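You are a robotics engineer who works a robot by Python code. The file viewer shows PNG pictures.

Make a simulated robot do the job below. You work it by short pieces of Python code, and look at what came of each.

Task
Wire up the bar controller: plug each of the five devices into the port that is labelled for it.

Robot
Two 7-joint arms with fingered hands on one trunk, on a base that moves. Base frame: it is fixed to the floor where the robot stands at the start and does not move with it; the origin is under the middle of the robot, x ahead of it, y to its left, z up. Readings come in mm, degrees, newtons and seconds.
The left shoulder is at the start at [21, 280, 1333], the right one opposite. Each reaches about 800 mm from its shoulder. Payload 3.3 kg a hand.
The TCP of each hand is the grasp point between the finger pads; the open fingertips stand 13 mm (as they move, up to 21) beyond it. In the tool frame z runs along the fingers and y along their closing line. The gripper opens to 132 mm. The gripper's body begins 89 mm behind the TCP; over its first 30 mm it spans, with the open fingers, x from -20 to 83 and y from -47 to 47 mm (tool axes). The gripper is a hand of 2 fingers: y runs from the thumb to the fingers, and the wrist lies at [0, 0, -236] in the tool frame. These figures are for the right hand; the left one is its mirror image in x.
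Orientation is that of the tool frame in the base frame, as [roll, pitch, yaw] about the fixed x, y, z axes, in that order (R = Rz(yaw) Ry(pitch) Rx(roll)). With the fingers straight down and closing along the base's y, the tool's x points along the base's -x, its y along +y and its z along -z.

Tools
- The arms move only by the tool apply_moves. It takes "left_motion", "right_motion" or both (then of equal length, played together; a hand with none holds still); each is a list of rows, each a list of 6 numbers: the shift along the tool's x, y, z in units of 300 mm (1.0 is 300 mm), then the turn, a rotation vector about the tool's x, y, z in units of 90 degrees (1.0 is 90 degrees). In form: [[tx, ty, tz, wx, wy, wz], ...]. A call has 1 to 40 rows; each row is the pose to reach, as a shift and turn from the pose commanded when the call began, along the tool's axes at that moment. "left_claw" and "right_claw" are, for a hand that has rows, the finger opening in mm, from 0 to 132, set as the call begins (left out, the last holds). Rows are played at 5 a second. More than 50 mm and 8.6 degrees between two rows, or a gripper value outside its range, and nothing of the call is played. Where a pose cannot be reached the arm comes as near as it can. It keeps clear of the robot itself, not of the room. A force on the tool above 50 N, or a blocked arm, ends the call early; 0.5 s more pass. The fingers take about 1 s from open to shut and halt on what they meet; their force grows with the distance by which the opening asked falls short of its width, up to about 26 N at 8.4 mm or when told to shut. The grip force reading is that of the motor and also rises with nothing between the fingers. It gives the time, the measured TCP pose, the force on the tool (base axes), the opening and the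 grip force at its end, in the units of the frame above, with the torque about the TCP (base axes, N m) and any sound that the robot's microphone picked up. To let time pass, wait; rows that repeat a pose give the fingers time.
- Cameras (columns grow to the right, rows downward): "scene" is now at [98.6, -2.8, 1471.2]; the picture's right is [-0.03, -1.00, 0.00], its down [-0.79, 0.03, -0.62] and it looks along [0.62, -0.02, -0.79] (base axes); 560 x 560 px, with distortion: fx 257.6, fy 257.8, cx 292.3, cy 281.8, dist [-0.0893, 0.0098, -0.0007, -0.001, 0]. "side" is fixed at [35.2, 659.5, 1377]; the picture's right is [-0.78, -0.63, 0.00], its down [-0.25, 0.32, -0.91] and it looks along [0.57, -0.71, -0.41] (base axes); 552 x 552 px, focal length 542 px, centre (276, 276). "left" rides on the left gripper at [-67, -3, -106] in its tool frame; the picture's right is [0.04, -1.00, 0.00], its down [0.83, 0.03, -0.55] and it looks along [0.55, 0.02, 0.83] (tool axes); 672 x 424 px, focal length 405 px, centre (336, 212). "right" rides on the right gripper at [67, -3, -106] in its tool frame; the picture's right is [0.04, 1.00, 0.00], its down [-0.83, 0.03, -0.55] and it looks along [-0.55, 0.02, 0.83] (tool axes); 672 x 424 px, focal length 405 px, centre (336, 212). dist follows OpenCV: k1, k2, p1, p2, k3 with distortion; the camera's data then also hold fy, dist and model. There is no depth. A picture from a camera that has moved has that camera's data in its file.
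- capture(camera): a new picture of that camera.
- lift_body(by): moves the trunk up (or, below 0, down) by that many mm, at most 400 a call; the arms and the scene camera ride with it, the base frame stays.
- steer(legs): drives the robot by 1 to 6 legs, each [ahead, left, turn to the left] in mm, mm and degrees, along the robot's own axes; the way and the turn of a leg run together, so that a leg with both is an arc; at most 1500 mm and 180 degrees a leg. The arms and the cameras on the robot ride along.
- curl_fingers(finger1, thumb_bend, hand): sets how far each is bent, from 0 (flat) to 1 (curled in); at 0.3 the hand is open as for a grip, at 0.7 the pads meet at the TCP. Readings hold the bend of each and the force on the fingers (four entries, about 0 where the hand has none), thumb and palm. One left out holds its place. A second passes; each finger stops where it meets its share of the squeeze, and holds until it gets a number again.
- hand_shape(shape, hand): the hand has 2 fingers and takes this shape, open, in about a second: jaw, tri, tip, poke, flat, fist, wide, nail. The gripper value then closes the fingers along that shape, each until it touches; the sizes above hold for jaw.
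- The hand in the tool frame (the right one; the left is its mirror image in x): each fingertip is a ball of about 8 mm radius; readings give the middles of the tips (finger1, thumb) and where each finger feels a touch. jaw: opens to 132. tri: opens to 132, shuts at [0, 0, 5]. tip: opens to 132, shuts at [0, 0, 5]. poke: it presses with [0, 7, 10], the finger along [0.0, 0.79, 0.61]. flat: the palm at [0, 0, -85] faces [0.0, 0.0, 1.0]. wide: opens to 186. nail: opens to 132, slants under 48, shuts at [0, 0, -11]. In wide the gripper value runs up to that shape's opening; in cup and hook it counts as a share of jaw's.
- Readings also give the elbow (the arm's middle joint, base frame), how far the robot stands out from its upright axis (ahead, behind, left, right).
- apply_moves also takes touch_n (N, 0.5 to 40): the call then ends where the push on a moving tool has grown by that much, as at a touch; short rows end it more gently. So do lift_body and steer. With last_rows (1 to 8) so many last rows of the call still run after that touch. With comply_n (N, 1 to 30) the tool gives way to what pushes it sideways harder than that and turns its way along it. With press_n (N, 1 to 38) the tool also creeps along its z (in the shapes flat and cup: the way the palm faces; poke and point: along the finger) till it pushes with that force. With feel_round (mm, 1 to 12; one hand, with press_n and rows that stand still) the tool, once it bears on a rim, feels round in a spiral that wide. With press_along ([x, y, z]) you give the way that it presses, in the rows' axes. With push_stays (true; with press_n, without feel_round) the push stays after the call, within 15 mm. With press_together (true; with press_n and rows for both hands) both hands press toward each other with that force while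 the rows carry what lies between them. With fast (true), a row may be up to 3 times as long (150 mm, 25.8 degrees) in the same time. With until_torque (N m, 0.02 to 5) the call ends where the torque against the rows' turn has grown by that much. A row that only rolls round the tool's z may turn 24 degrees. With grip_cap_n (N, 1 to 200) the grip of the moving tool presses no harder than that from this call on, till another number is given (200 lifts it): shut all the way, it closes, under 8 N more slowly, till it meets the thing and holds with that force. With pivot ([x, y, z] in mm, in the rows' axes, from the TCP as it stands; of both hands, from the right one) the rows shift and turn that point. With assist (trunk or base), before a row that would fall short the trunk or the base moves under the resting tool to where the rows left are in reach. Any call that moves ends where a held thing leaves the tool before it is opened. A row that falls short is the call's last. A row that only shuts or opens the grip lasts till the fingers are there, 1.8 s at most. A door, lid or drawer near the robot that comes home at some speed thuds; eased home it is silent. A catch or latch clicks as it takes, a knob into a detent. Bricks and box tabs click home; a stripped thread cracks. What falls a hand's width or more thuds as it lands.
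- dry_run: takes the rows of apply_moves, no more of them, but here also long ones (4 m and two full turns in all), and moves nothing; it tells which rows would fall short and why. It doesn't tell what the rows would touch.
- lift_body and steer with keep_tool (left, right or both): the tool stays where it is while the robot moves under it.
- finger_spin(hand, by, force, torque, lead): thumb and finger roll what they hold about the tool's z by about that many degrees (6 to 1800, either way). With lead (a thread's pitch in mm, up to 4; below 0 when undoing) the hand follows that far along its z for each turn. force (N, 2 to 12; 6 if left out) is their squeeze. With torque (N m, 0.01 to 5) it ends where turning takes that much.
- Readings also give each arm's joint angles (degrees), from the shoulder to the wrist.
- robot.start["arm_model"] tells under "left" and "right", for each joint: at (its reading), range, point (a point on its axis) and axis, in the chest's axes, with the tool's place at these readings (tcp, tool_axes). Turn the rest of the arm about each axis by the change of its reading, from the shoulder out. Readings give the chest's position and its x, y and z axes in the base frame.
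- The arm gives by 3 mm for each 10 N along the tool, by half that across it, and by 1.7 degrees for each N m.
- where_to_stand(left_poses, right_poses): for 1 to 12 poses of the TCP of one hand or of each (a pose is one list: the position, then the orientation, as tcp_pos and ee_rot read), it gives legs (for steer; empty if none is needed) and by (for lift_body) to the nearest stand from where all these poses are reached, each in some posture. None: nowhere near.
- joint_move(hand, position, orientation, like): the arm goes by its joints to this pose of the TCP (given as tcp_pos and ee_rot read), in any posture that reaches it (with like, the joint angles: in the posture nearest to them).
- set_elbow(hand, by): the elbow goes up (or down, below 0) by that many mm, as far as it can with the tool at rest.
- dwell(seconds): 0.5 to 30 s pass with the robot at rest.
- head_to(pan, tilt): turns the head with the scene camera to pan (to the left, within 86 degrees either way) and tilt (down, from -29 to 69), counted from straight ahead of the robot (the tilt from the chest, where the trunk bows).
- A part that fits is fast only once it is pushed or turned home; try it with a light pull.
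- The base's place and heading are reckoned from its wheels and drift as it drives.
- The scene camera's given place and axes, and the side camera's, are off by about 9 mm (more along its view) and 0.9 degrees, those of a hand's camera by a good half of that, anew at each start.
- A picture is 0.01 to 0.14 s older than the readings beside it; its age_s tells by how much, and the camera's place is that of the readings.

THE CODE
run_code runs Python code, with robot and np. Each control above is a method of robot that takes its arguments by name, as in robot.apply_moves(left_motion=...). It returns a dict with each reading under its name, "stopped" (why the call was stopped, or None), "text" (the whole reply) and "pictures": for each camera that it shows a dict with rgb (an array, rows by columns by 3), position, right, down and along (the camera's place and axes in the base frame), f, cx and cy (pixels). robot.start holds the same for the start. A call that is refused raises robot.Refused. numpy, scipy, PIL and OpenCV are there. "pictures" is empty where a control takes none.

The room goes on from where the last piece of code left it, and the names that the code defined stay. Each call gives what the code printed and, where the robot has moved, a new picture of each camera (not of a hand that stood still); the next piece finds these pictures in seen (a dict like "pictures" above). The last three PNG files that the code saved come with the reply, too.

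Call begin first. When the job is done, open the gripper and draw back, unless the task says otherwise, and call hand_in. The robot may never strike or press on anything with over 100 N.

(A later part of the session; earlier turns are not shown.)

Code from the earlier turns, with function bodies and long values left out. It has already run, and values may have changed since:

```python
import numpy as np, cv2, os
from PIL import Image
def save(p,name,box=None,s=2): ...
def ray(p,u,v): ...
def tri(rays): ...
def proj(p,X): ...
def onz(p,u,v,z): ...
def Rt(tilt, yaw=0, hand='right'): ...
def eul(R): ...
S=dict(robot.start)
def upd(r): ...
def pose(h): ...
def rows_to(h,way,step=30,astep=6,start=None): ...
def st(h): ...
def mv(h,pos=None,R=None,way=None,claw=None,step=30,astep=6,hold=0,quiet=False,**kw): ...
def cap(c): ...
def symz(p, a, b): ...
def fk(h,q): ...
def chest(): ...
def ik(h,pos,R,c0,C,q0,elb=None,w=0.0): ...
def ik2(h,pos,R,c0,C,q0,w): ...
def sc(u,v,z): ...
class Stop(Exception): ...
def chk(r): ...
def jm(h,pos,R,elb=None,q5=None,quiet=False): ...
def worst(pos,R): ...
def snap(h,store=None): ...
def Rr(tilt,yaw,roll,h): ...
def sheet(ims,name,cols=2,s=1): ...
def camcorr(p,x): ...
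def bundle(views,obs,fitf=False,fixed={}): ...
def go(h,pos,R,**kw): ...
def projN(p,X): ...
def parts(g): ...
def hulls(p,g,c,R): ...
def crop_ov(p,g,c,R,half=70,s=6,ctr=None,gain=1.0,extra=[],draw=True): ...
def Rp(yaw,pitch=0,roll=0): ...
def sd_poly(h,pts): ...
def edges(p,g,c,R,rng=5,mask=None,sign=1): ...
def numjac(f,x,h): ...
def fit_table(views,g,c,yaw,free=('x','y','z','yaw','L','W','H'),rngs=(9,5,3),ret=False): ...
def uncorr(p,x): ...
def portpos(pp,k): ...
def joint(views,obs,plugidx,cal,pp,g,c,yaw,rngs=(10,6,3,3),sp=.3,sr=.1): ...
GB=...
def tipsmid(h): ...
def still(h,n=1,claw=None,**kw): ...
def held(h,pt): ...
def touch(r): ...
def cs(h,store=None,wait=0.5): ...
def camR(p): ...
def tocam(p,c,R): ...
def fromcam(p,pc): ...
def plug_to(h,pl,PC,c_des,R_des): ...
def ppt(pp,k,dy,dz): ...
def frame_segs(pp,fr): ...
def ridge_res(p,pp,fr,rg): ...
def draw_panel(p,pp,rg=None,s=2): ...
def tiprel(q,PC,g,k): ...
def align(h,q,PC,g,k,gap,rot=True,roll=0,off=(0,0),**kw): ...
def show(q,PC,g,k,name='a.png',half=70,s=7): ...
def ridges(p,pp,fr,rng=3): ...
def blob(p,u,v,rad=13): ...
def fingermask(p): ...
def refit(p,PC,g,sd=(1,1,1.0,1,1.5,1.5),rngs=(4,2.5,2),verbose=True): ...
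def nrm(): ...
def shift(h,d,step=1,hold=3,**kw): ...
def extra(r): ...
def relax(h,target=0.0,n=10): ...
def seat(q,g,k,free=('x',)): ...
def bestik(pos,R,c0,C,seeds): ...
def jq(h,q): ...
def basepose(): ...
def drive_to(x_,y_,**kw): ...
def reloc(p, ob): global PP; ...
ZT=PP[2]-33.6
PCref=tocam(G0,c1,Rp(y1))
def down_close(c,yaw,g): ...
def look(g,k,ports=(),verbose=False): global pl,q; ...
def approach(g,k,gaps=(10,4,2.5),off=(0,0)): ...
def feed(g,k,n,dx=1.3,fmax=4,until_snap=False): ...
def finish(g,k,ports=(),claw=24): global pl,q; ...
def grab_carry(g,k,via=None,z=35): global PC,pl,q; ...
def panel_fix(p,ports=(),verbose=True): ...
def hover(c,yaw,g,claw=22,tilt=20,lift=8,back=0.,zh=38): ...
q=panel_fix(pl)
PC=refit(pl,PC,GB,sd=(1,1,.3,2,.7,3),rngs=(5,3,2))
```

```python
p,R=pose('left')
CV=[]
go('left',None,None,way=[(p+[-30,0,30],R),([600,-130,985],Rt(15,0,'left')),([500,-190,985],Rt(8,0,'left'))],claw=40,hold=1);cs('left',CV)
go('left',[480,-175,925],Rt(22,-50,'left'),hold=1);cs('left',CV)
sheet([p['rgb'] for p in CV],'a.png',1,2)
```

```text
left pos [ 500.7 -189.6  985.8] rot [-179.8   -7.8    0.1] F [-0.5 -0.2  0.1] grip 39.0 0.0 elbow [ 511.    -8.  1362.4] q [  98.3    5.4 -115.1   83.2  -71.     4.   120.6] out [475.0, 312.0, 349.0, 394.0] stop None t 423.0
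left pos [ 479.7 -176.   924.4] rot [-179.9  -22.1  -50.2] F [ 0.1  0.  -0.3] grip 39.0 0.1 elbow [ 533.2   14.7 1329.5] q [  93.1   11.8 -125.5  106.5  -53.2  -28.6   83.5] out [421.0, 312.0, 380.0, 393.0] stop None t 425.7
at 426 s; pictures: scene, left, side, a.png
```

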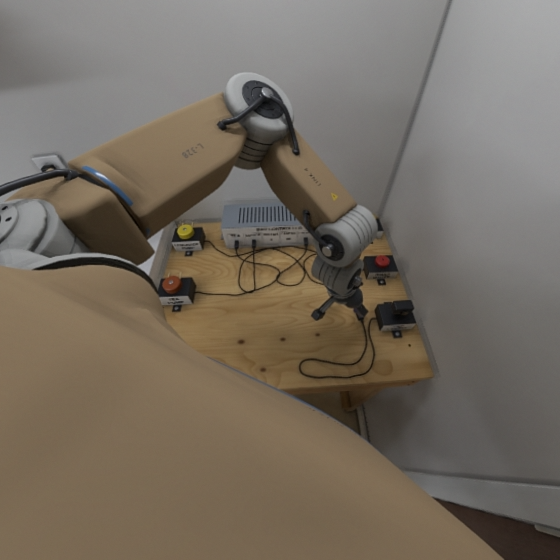

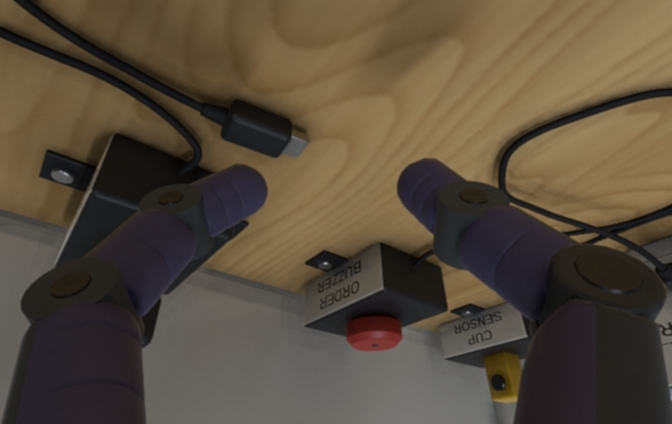

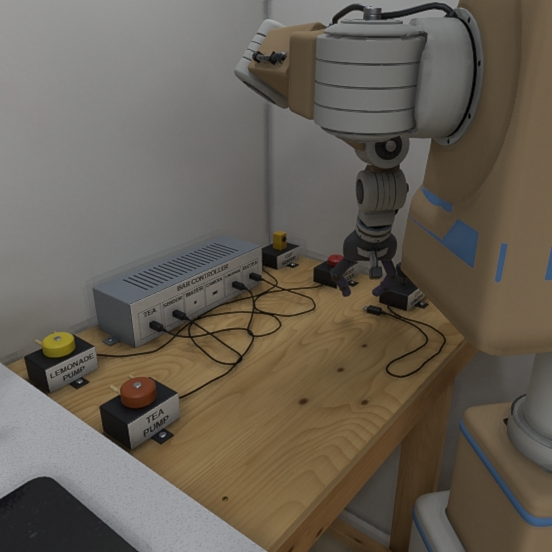

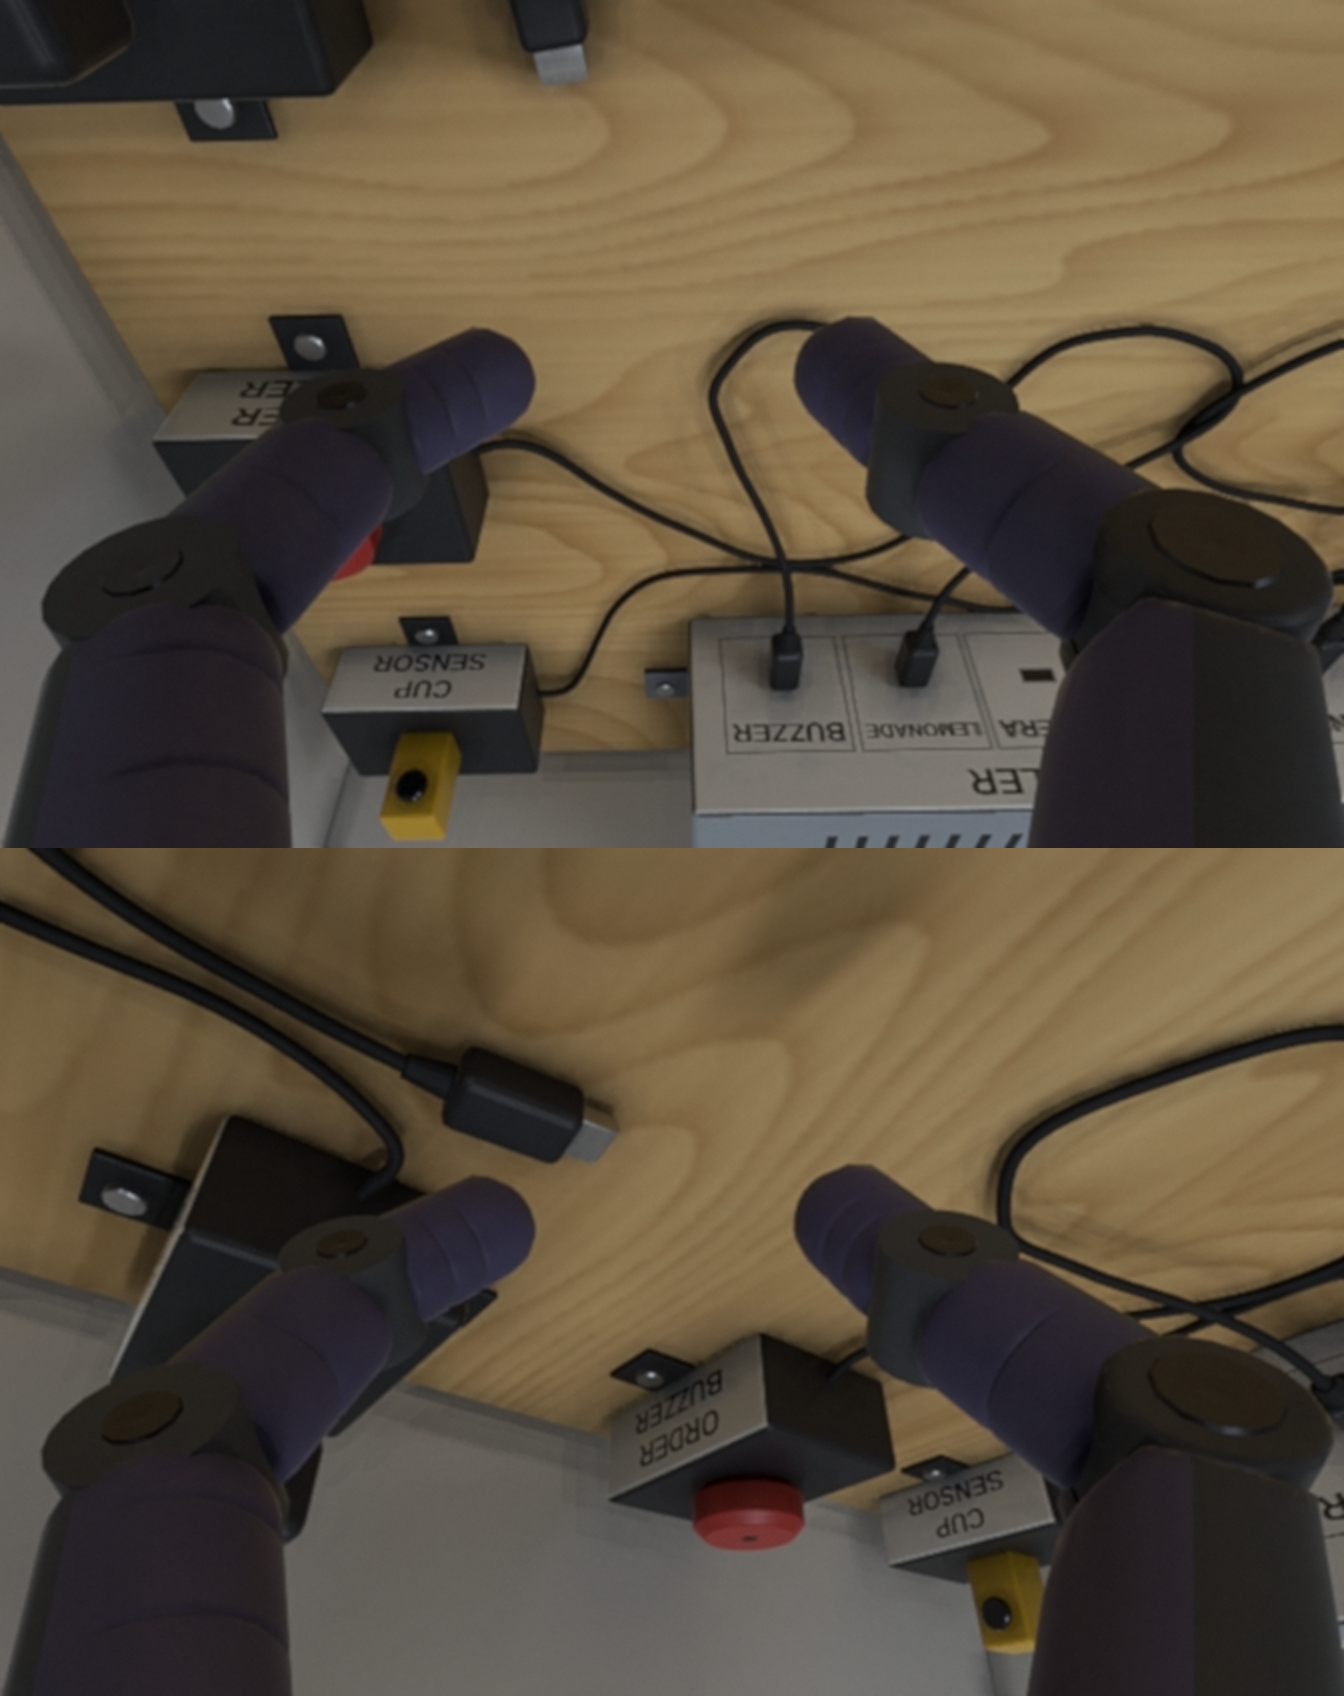

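```python
print('box front-left bottom',onz(CV[0],372/2,42/2,ZT),'rear-left bottom',onz(CV[1],232/2,(1116-848)/2,ZT))
for hgt in(30,35,40,45): print(hgt,'top front-left',onz(CV[0],332/2,92/2,ZT+hgt),'top rear-left',onz(CV[1],178/2,(1230-848)/2,ZT+hgt),'head',onz(CV[0],130/2,30/2,ZT+40+hgt))
print('plug',onz(CV[1],513/2,(1106-848)/2,ZT+6))
go('left',[468,-190,925],Rt(12,-8,'left'),claw=40,hold=1);cs('left',CV)
GU=dict(GB);GU.pop('rt');GU.update(W=17,H=11,tw=12,th=4.5,Lt=12)
CVq=[CV[1],CV[2]]
GU,cc,yc=fit_table(CVq,GU,onz(CV[1],513/2,(1106-848)/2,ZT+6),5,free=('x','y','z','yaw','L','W','H'))
sheet([crop_ov(p,GU,cc,Rp(yc),gain=1.5,s=5,half=70) for p in CVq],'a.png')
```

```text
box front-left bottom [ 484.95 -263.82  862.96] rear-left bottom [ 424.6  -265.21  862.96]
30 top front-left [ 486.66 -265.27  892.96] top rear-left [ 423.4  -270.75  892.96] head [ 461.41 -279.46  932.96]
35 top front-left [ 484.96 -263.15  897.96] top rear-left [ 423.31 -262.47  897.96] head [ 460.1  -276.3   937.96]
40 top front-left [ 483.26 -261.04  902.96] top rear-left [ 423.21 -254.18  902.96] head [ 458.79 -273.14  942.96]
45 top front-left [ 481.56 -258.93  907.96] top rear-left [ 423.12 -245.9   907.96] head [ 457.48 -269.98  947.96]
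plug [ 472.18 -217.78  868.96]
left pos [ 467.7 -189.5  925.3] rot [179.8 -11.8  -7.8] F [ 0.4 -0.1  0. ] grip 39.0 0.0 elbow [ 497.1  -23.5 1307.1] q [  88.4    1.8 -114.3   84.6  -71.   -10.1  118.6] out [442.0, 312.0, 342.0, 394.0] stop None t 428.2
{'x': 471.81, 'y': -216.48, 'z': 870.51, 'yaw': 7.36, 'L': 26.7, 'W': 16.3, 'H': 11.62} rms 0.267 [73, 73]
at 429 s; pictures: scene, left, side, a.png
```

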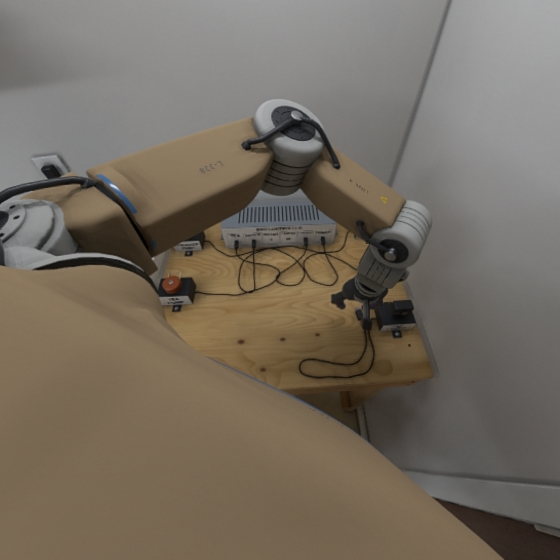

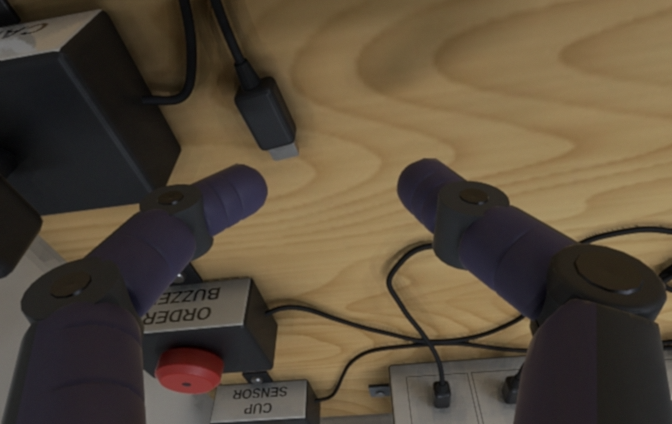

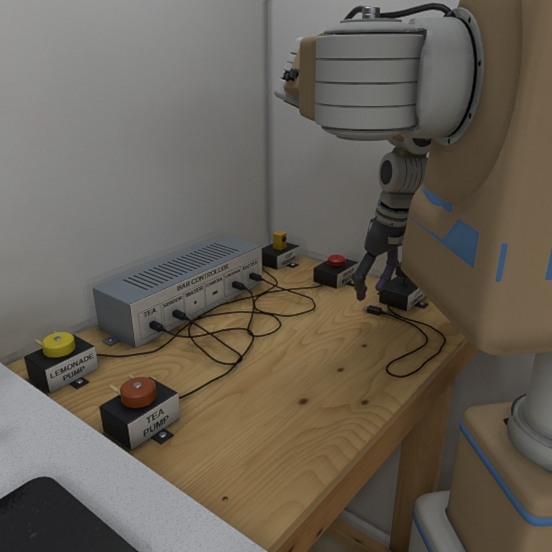

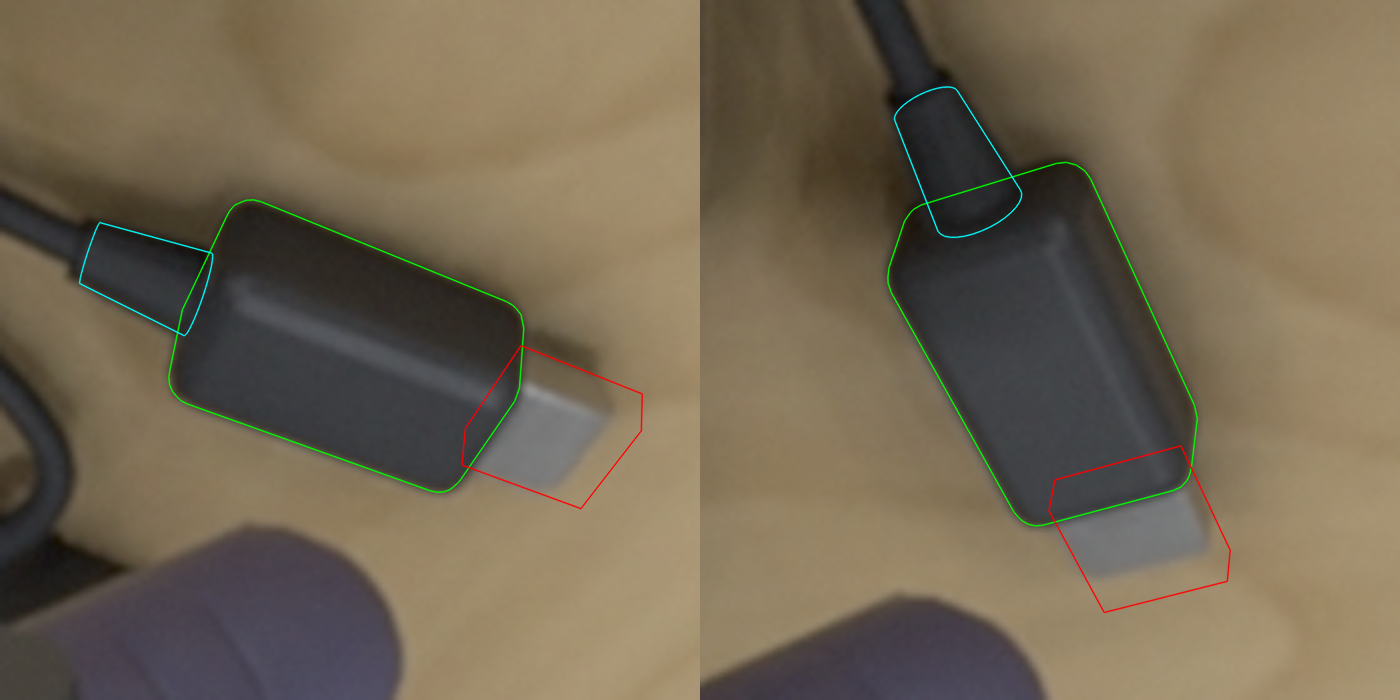

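```python
p_=CV[2];tp,tR=p_['tcp'],p_['R']
def ontool(u,v,xt):
    o,d=ray(p_,u,v);o=tR.T@(o-tp);d=tR.T@d;return o+d*(xt-o[0])/d[0]
for nm,uv,xt in [('knuckle c',(200,195),-9),('knuckle out',(168,205),-9),('prox c',(98,278),-11),('prox out',(50,290),-11),('link out',(130,232),0)]:
    print(nm,ontool(*uv,xt))
GU.update(L=27,W=16.5,H=12,Lt=9,r=2.23)
_,cc,yc=fit_table(CVq,GU,cc,yc,free=('x','y','z','yaw'))
sheet([crop_ov(p,GU,cc,Rp(yc),gain=1.5,s=5,half=70) for p in CVq],'b.png')
Rg=Rt(20,yc,'left')
d=robot.dry_run(left_motion=rows_to('left',[(np.array([cc[0],cc[1]+2,ZT+60])-Rg@[0,0,4.7],Rg),(np.array([cc[0],cc[1]+2,ZT+8])-Rg@[0,0,4.7],Rg)]));print(d['text'])
c0,C=chest();print(ik2('left',np.array([cc[0],cc[1],ZT+12]),Rg,c0,C,np.array(S['left_joint angles']),[.002]*7))
```

```text
knuckle c [ -9.    32.47 -15.06]
knuckle out [ -9.    39.42 -19.46]
prox c [-11.    42.47 -48.09]
prox out [-11.    50.15 -51.03]
link out [  0.    52.71 -18.25]
{'x': 472.0, 'y': -216.6, 'z': 870.25, 'yaw': 6.91} rms 0.511 [74, 73]
every row is in reach
left fingertips at the last pose, as now bent (base frame): [[477.0, -242.0, 869.0], [470.0, -187.0, 870.0]]
(array([  78.35,  -14.37, -120.96,   55.36,  -71.63,  -10.93,  124.55]), np.float64(0.0001404648221958274), array([ 424.12,  -65.01, 1260.66]))
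at 429 s; pictures: scene, side, b.png
```

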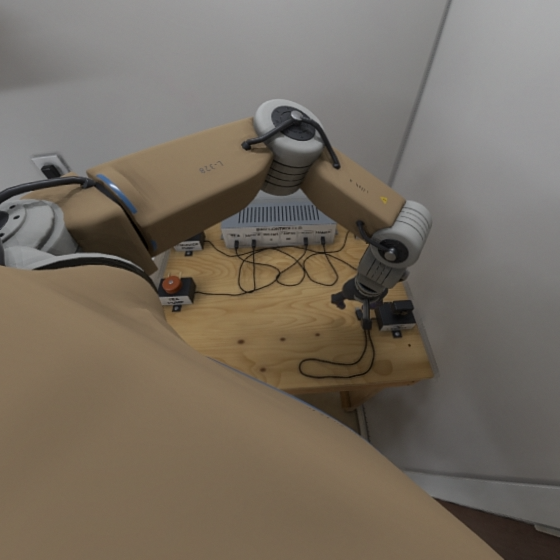

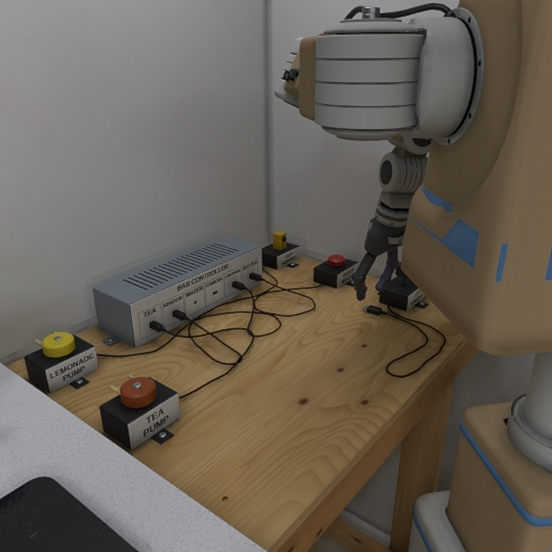

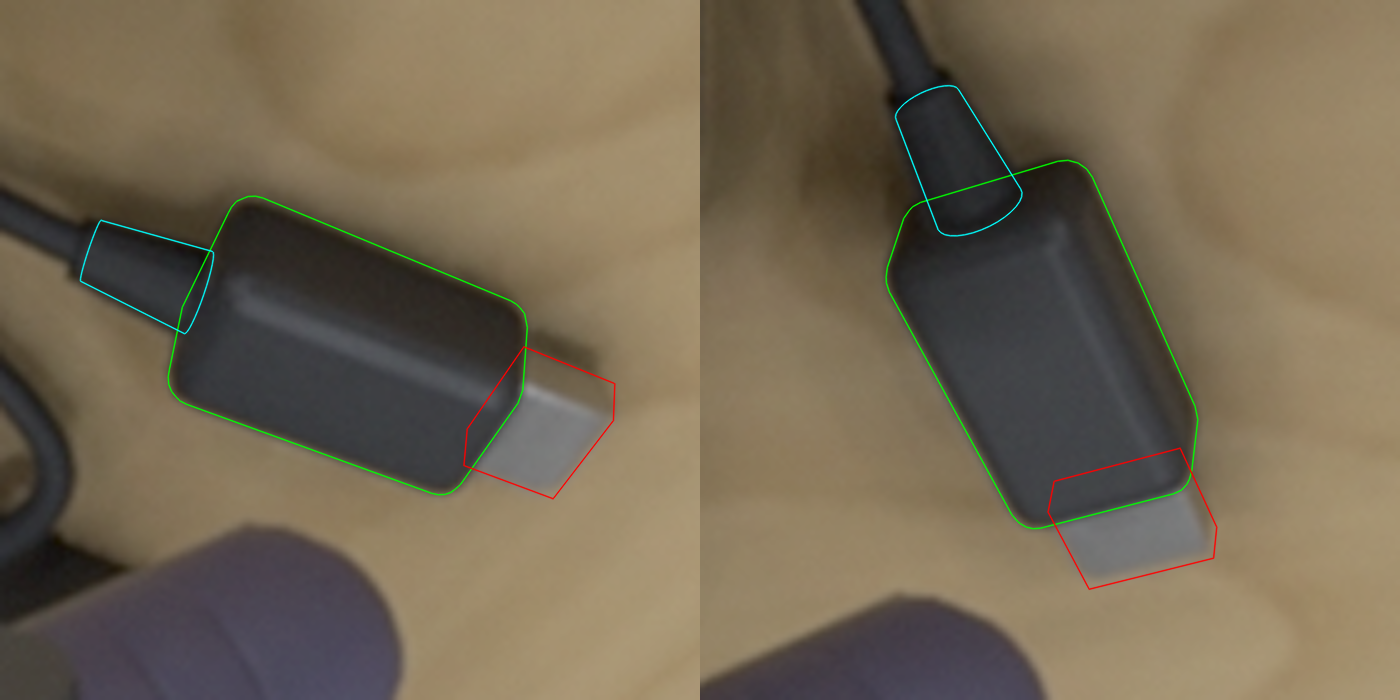

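```python
GU['H']=11.9;GU['Lt']=8.8
Rg=Rt(20,7.2,'left')
go('left',np.array([cc[0],cc[1]+8,ZT+50])-Rg@[0,0,4.7],Rg,claw=23,hold=3)
pl=cs('left');_,c_,y_=fit_table([pl],GU,np.array([cc[0],cc[1],ZT+6]),7.2,free=('x','y','yaw'))
d=c_-fromcam(pl,PCref)[0];print(d)
p,R=pose('left')
r=mv('left',way=[(p+[d[0]*.5,d[1]+1.5,-5],R),(p+[d[0]*.5,d[1]+1.5,-33],R)],step=3,touch_n=2.5,hold=1)
pl=cs('left');_,c_,y_=fit_table([pl],GU,c_,y_,free=('x','y','yaw'));_,c2,y_=fit_table([pl],GU,c_,y_,free=('x','y','z','yaw'),rngs=(3,2))
print(c_-fromcam(pl,PCref)[0],c2-fromcam(pl,PCref)[0],S['left_finger forces'])
save(pl,'a.png',None,2)
```

```text
left pos [ 471.6 -209.2  916.7] rot [-179.8  -20.1    7.1] F [-0.1  0.   0. ] grip 23.1 0.1 elbow [ 446.3  -62.6 1292.3] q [  84.7  -10.6 -116.2   67.6  -77.9  -11.1  131.3] out [463.0, 312.0, 339.0, 394.0] stop None t 430.6
{'x': 471.82, 'y': -216.46, 'yaw': 6.82} rms 0.241 [83]
[ -1.84  -8.7  -43.78]
left pos [ 469.8 -215.9  883.5] rot [-179.8  -20.1    7.1] F [-1.1  0.5 -0.1] grip 23.1 0.1 elbow [ 431.2  -65.5 1267.4] q [  79.8  -13.8 -119.5   58.5  -73.7  -11.5  126.9] out [466.0, 312.0, 342.0, 394.0] stop None t 434.4
{'x': 470.13, 'y': -217.66, 'yaw': 6.87} rms 0.439 [89]
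{'x': 471.06, 'y': -217.62, 'z': 867.9, 'yaw': 6.82} rms 0.266 [89]
[-1.9  -2.21 -8.42] [-0.97 -2.16 -9.48] [0.1, 0.0, 0.0, 0.1, 0.0, 0.0]
at 435 s; pictures: scene, left, side, a.png
```

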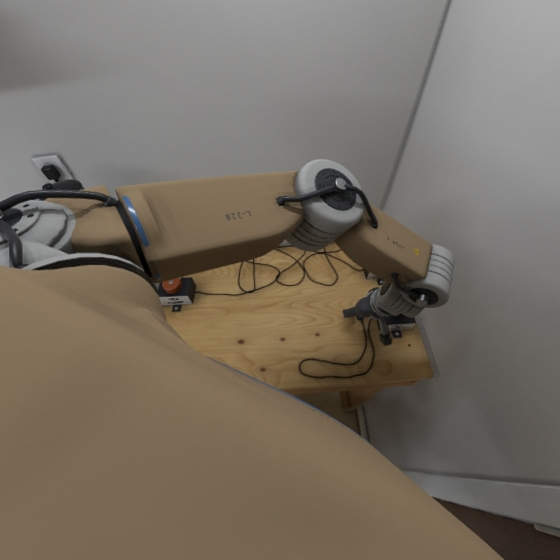

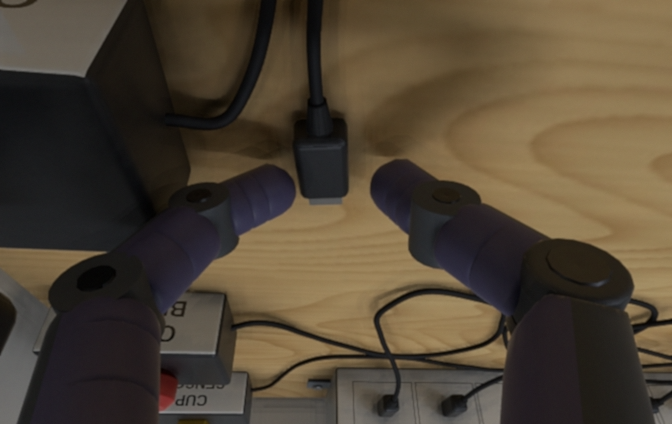

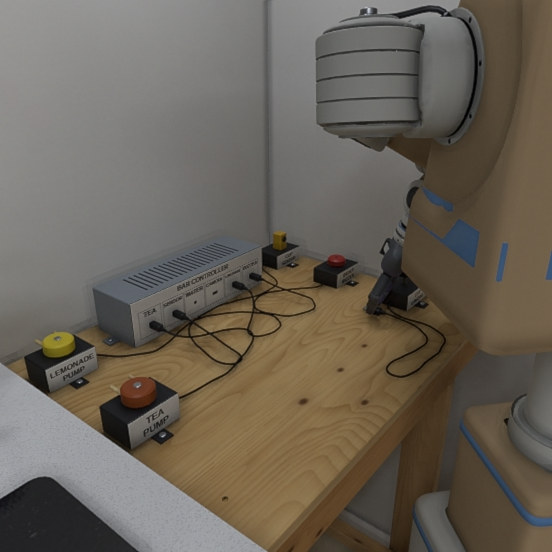

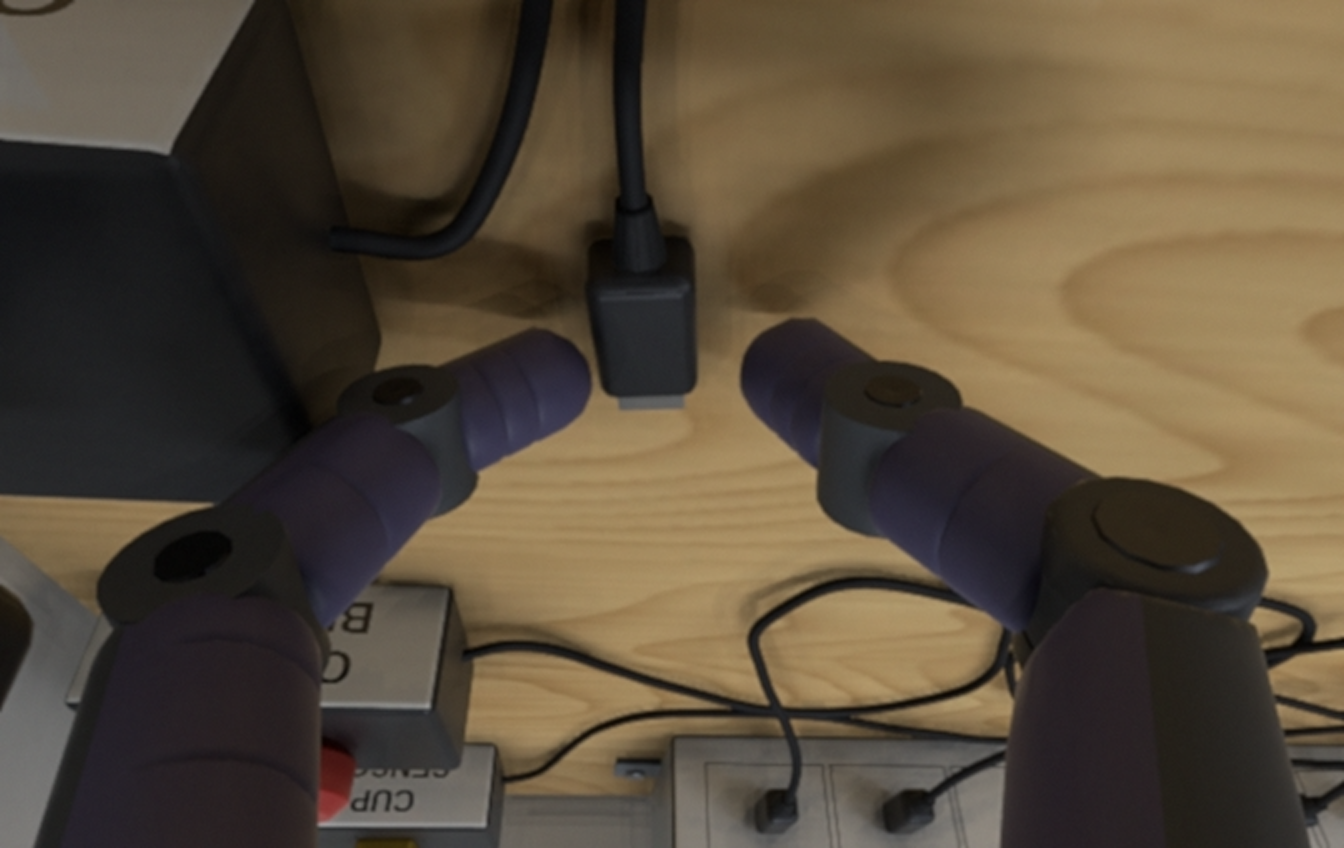

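```python
p,R=pose('left')
chk(mv('left',p+[-1.0,-2.5,0],R,hold=1,touch_n=2.5))
cc,yc,pl=down_close(c_,y_,GU)
_,c_,y_=fit_table([pl],GU,cc,yc,free=('x','y','z','yaw'),rngs=(4,2))
PC=tocam(pl,c_,Rp(y_));print(PC[0])
Image.fromarray(crop_ov(pl,GU,c_,Rp(y_),half=110,s=4,gain=1.5)).save('a.png')
```

```text
left pos [ 468.9 -217.2  882.8] rot [-179.9  -20.2    7.3] F [-0.1  2.5  1.5] grip 22.4 0.0 elbow [ 427.1  -64.8 1265.3] q [  79.6  -14.3 -119.6   57.6  -73.7  -11.3  126.6] out [466.0, 312.0, 342.0, 394.0] stop None t 435.7
left pos [ 468.9 -216.9  882.4] rot [-180.   -20.1    7.3] F [-0.2  3.6  3.1] grip 22.9 0.1 elbow [ 427.2  -65.9 1265.8] q [  79.6  -14.1 -119.6   57.8  -73.5  -11.4  126.6] out [466.0, 312.0, 342.0, 394.0] stop stopped in row 3 (left hand): the force on the tool changed by as much as was asked; the commanded pose now lies on the row's line, as far along as the tool got t 436.8
[ 470.62 -215.62  877.28] [3.8, 0.0, 0.0, 0.1, 0.1, 0.0]
{'x': 472.09, 'y': -217.48, 'yaw': 6.89} rms 0.283 [89]
plug in cam [ -3.01 -16.06 132.77] ref [ -2.24  -8.64 128.32]
{'x': 472.4, 'y': -217.46, 'z': 868.61, 'yaw': 6.9} rms 0.25 [88]
[ -3.01 -16.15 133.23]
at 437 s; pictures: scene, side, a.png
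```

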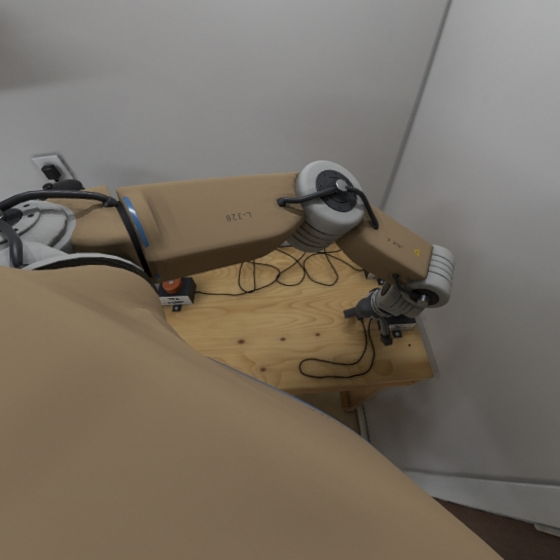

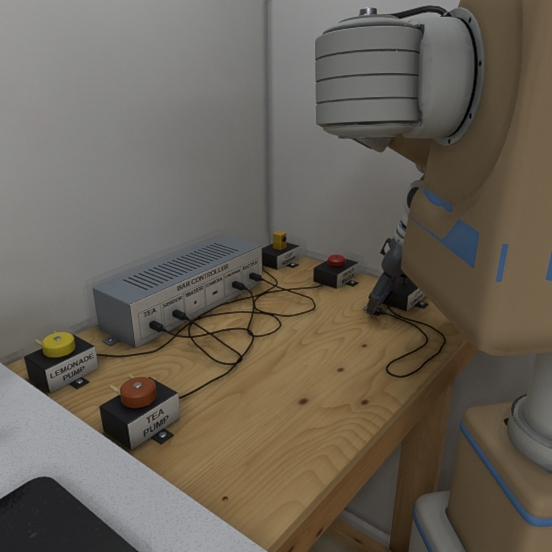

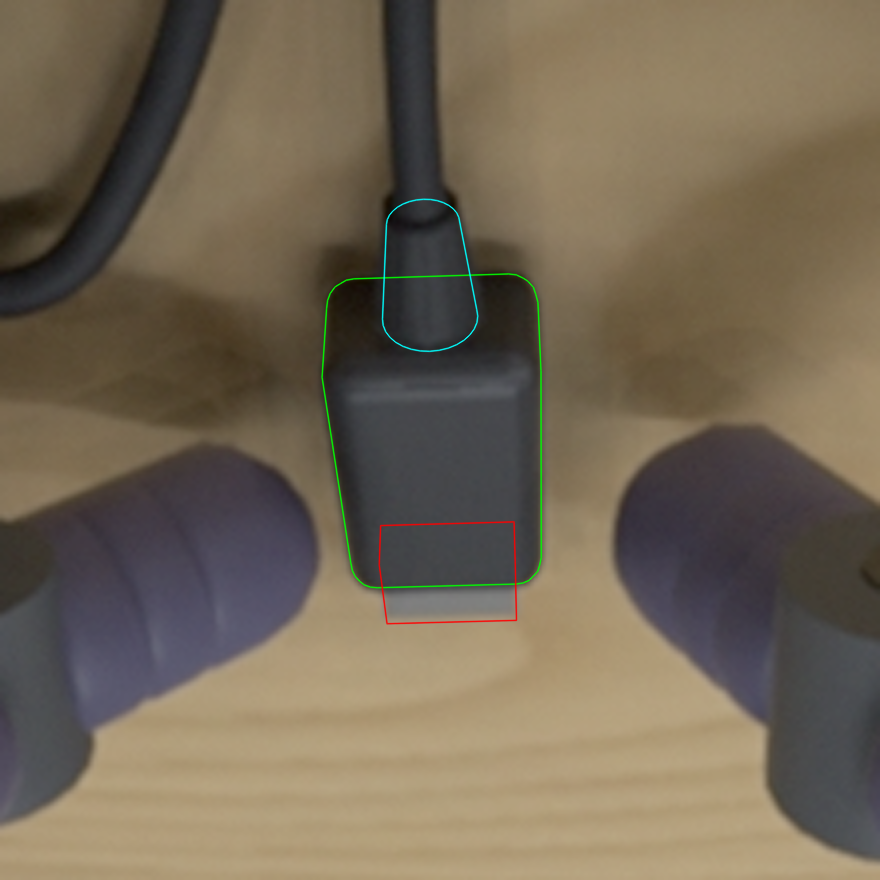

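```python
p,R=pose('left');lat=Rp(7.2)[:,1]
r=mv('left',p+1.8*lat,R,hold=2);print(S['left_finger forces'])
p,R=pose('left')
r=mv('left',way=[(p+1.5*lat+[0,0,-1.5],R),(p+20*lat+[0,0,-1.5],R)],step=1.2,touch_n=3,hold=1);print(S['left_finger forces'],extra(r))
pl=cs('left');save(pl,'a.png',None,2)
```

```text
left pos [ 469.1 -216.5  882.5] rot [180.  -20.1   7.2] F [-0.8  2.9  1.6] grip 22.8 0.0 elbow [ 427.9  -65.7 1264.7] q [  79.6  -13.9 -119.5   58.1  -73.5  -11.5  126.7] out [466.0, 312.0, 342.0, 394.0] stop None t 438.2
[3.8, 0.0, 0.0, 0.0, 0.0, 0.0]
left pos [ 467.1 -195.4  880. ] rot [-179.8  -20.1    7.1] F [-0.7 -0.1 -0.7] grip 22.7 0.0 elbow [ 445.6  -54.9 1265.6] q [  79.7  -10.1 -118.2   66.8  -75.1  -15.   131.3] out [450.0, 312.0, 339.0, 394.0] stop None t 442.2
[0.0, 0.0, 0.1, 0.0, 0.0, 0.1] []
at 443 s; pictures: scene, left, side, a.png
```

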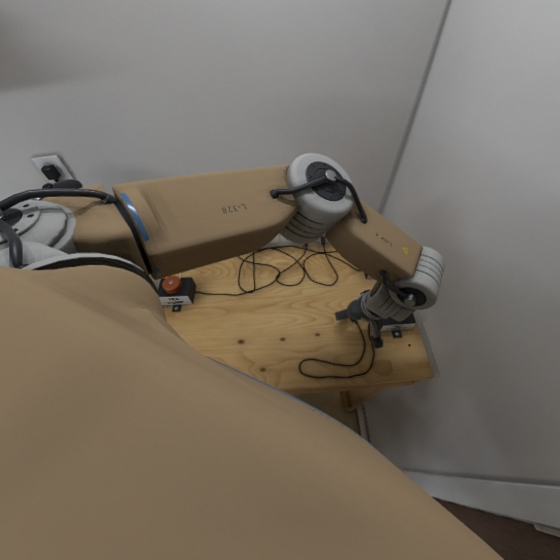

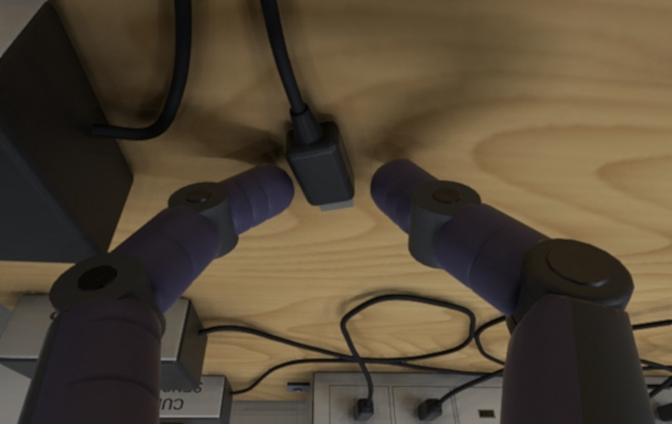

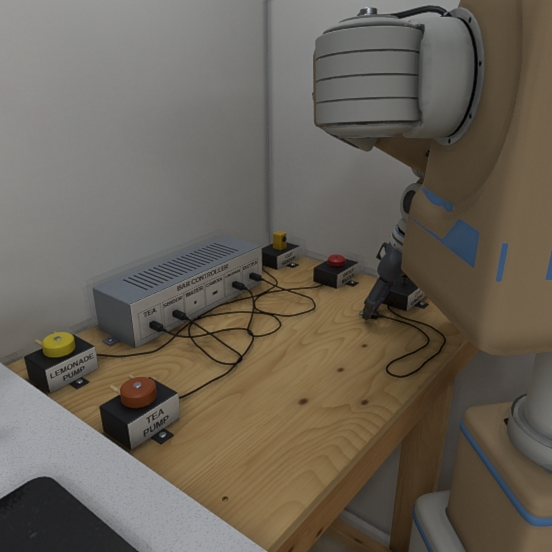

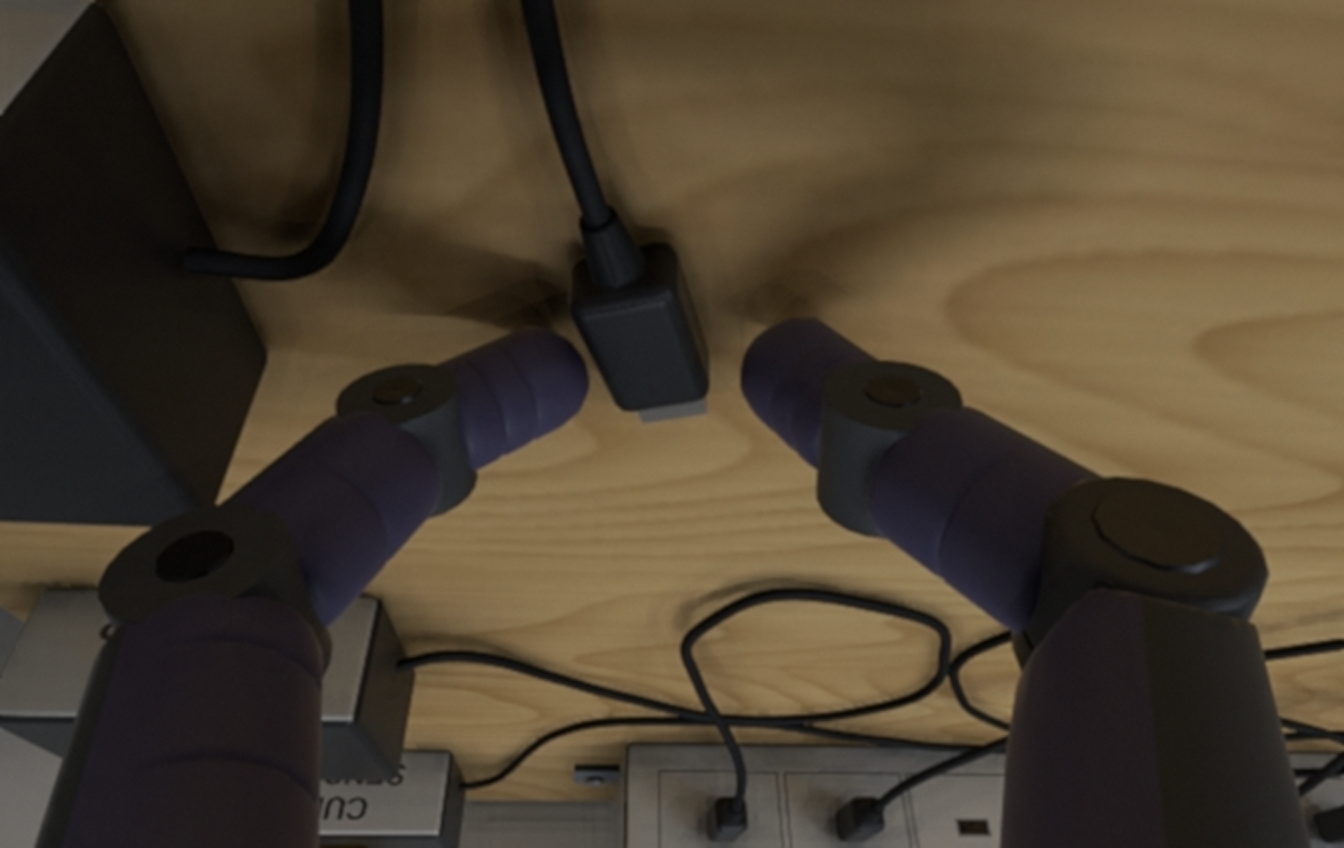

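```python
c=onz(pl,320,164,ZT+6)
_,cc,yc=fit_table([pl],GU,c,18,free=('x','y','yaw'))
c0,C=chest()
for yw in (yc,yc-5):
    print(ik2('left',np.array([cc[0],cc[1],ZT+12]),Rt(20,yw,'left'),c0,C,np.array(S['left_joint angles']),[.002]*7))
    print(bestik(np.array([cc[0],cc[1],ZT+12]),Rt(20,yw,'left'),c0,C,[np.array(S['left_joint angles'])]))
Image.fromarray(crop_ov(pl,GU,cc,Rp(yc),half=80,s=4,gain=1.5)).save('a.png')
```

```text
{'x': 467.61, 'y': -198.5, 'yaw': 19.03} rms 0.364 [88]
(array([  76.9 ,  -14.33, -118.03,   53.5 ,  -76.44,  -10.77,  134.55]), np.float64(6.387909974524387e-05), array([ 422.4 ,  -64.6 , 1254.91]))
[(np.float64(0.003653829861253737), np.float64(7.781143689996695), array([  78.62,  -15.22, -122.25,   54.96,  -74.15,   -7.02,  137.01]), array([ 420.6 ,  -67.39, 1261.37]))]
(array([  77.67,  -12.72, -118.38,   58.14,  -75.26,  -12.45,  132.49]), np.float64(3.828171300271012e-05), array([ 430.33,  -61.21, 1257.76]))
[(np.float64(0.0006453024264642378), np.float64(8.946350870215968), array([  80.03,  -14.05, -123.82,   59.89,  -72.05,   -7.78,  135.68]), array([ 427.31,  -65.39, 1266.96]))]
at 443 s; pictures: a.png
```

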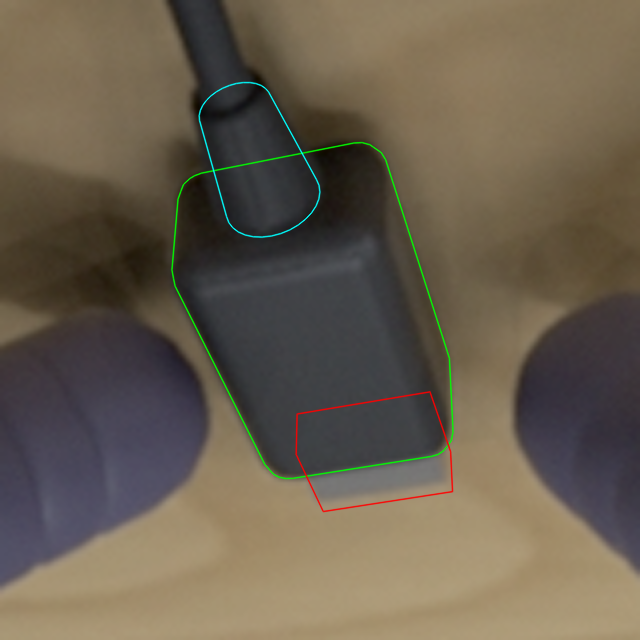

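```python
p,R=pose('left');Rg=Rt(20,yc,'left')
go('left',None,None,way=[(p+[0,-1.5,8],R),(np.array([cc[0],cc[1],ZT+22])-Rg@[0,0,4.7],Rg)],claw=27,step=5,astep=3,hold=1)
for it in range(2):
    pl=cs('left');_,cc,yc=fit_table([pl],GU,np.array([cc[0],cc[1],ZT+6]),yc,free=('x','y','yaw'))
    _,c2,_=fit_table([pl],GU,cc,yc,free=('x','y','z','yaw'),rngs=(3,2))
    d=(cc*.4+c2*.6)-fromcam(pl,PCref)[0];print(d);dz=d[2];d[2]=0
    p,R=pose('left')
    chk(mv('left',p+d+[0,0,max(dz+8,-6) if it==0 else 0],Rt(20,yc,'left'),hold=1,quiet=True))
cc,yc,pl=down_close(cc,yc,GU)
_,c_,y_=fit_table([pl],GU,cc,yc,free=('x','y','z','yaw'),rngs=(4,2))
PC=tocam(pl,c_,Rp(y_));print(PC[0])
Image.fromarray(crop_ov(pl,GU,c_,Rp(y_),half=110,s=4,gain=1.5)).save('a.png')
```

```text
left pos [ 464.1 -200.4  889.9] rot [180.  -20.1  19.2] F [ 0.4  0.2 -0.3] grip 26.3 0.1 elbow [ 433.5  -62.5 1265.5] q [  79.   -13.4 -115.6   57.8  -79.3  -11.3  137.1] out [460.0, 312.0, 341.0, 394.0] stop None t 444.3
{'x': 468.41, 'y': -198.13, 'yaw': 18.89} rms 0.204 [85]
{'x': 468.44, 'y': -198.11, 'z': 868.92, 'yaw': 18.88} rms 0.21 [85]
[  0.23   0.47 -16.29]
{'x': 467.43, 'y': -198.35, 'yaw': 18.96} rms 0.245 [88]
{'x': 467.86, 'y': -198.24, 'z': 868.42, 'yaw': 18.92} rms 0.177 [87]
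[ -0.37   0.25 -10.53]
left pos [ 465.9 -201.1  876.1] rot [-179.9  -20.    18.5] F [-0.2  0.6  0.8] grip 27.0 0.0 elbow [ 424.7  -62.8 1256.2] q [  77.   -14.3 -117.2   54.5  -77.2  -11.7  134.9] out [460.0, 312.0, 342.0, 394.0] stop stopped in row 14 (left hand): the force on the tool changed by as much as was asked; the commanded pose now lies on the row's line, as far along as the tool got t 450.1
[ 467.67 -200.45  871.52] [0.4, 0.1, 0.1, 0.0, 0.6, 0.0]
{'x': 467.68, 'y': -198.93, 'yaw': 18.8} rms 0.277 [89]
plug in cam [ -2.11  -8.89 129.31] ref [ -2.24  -8.64 128.32]
{'x': 467.86, 'y': -198.89, 'z': 868.79, 'yaw': 18.81} rms 0.253 [89]
[ -2.11  -8.91 129.56]
at 451 s; pictures: scene, left, side, a.png
```

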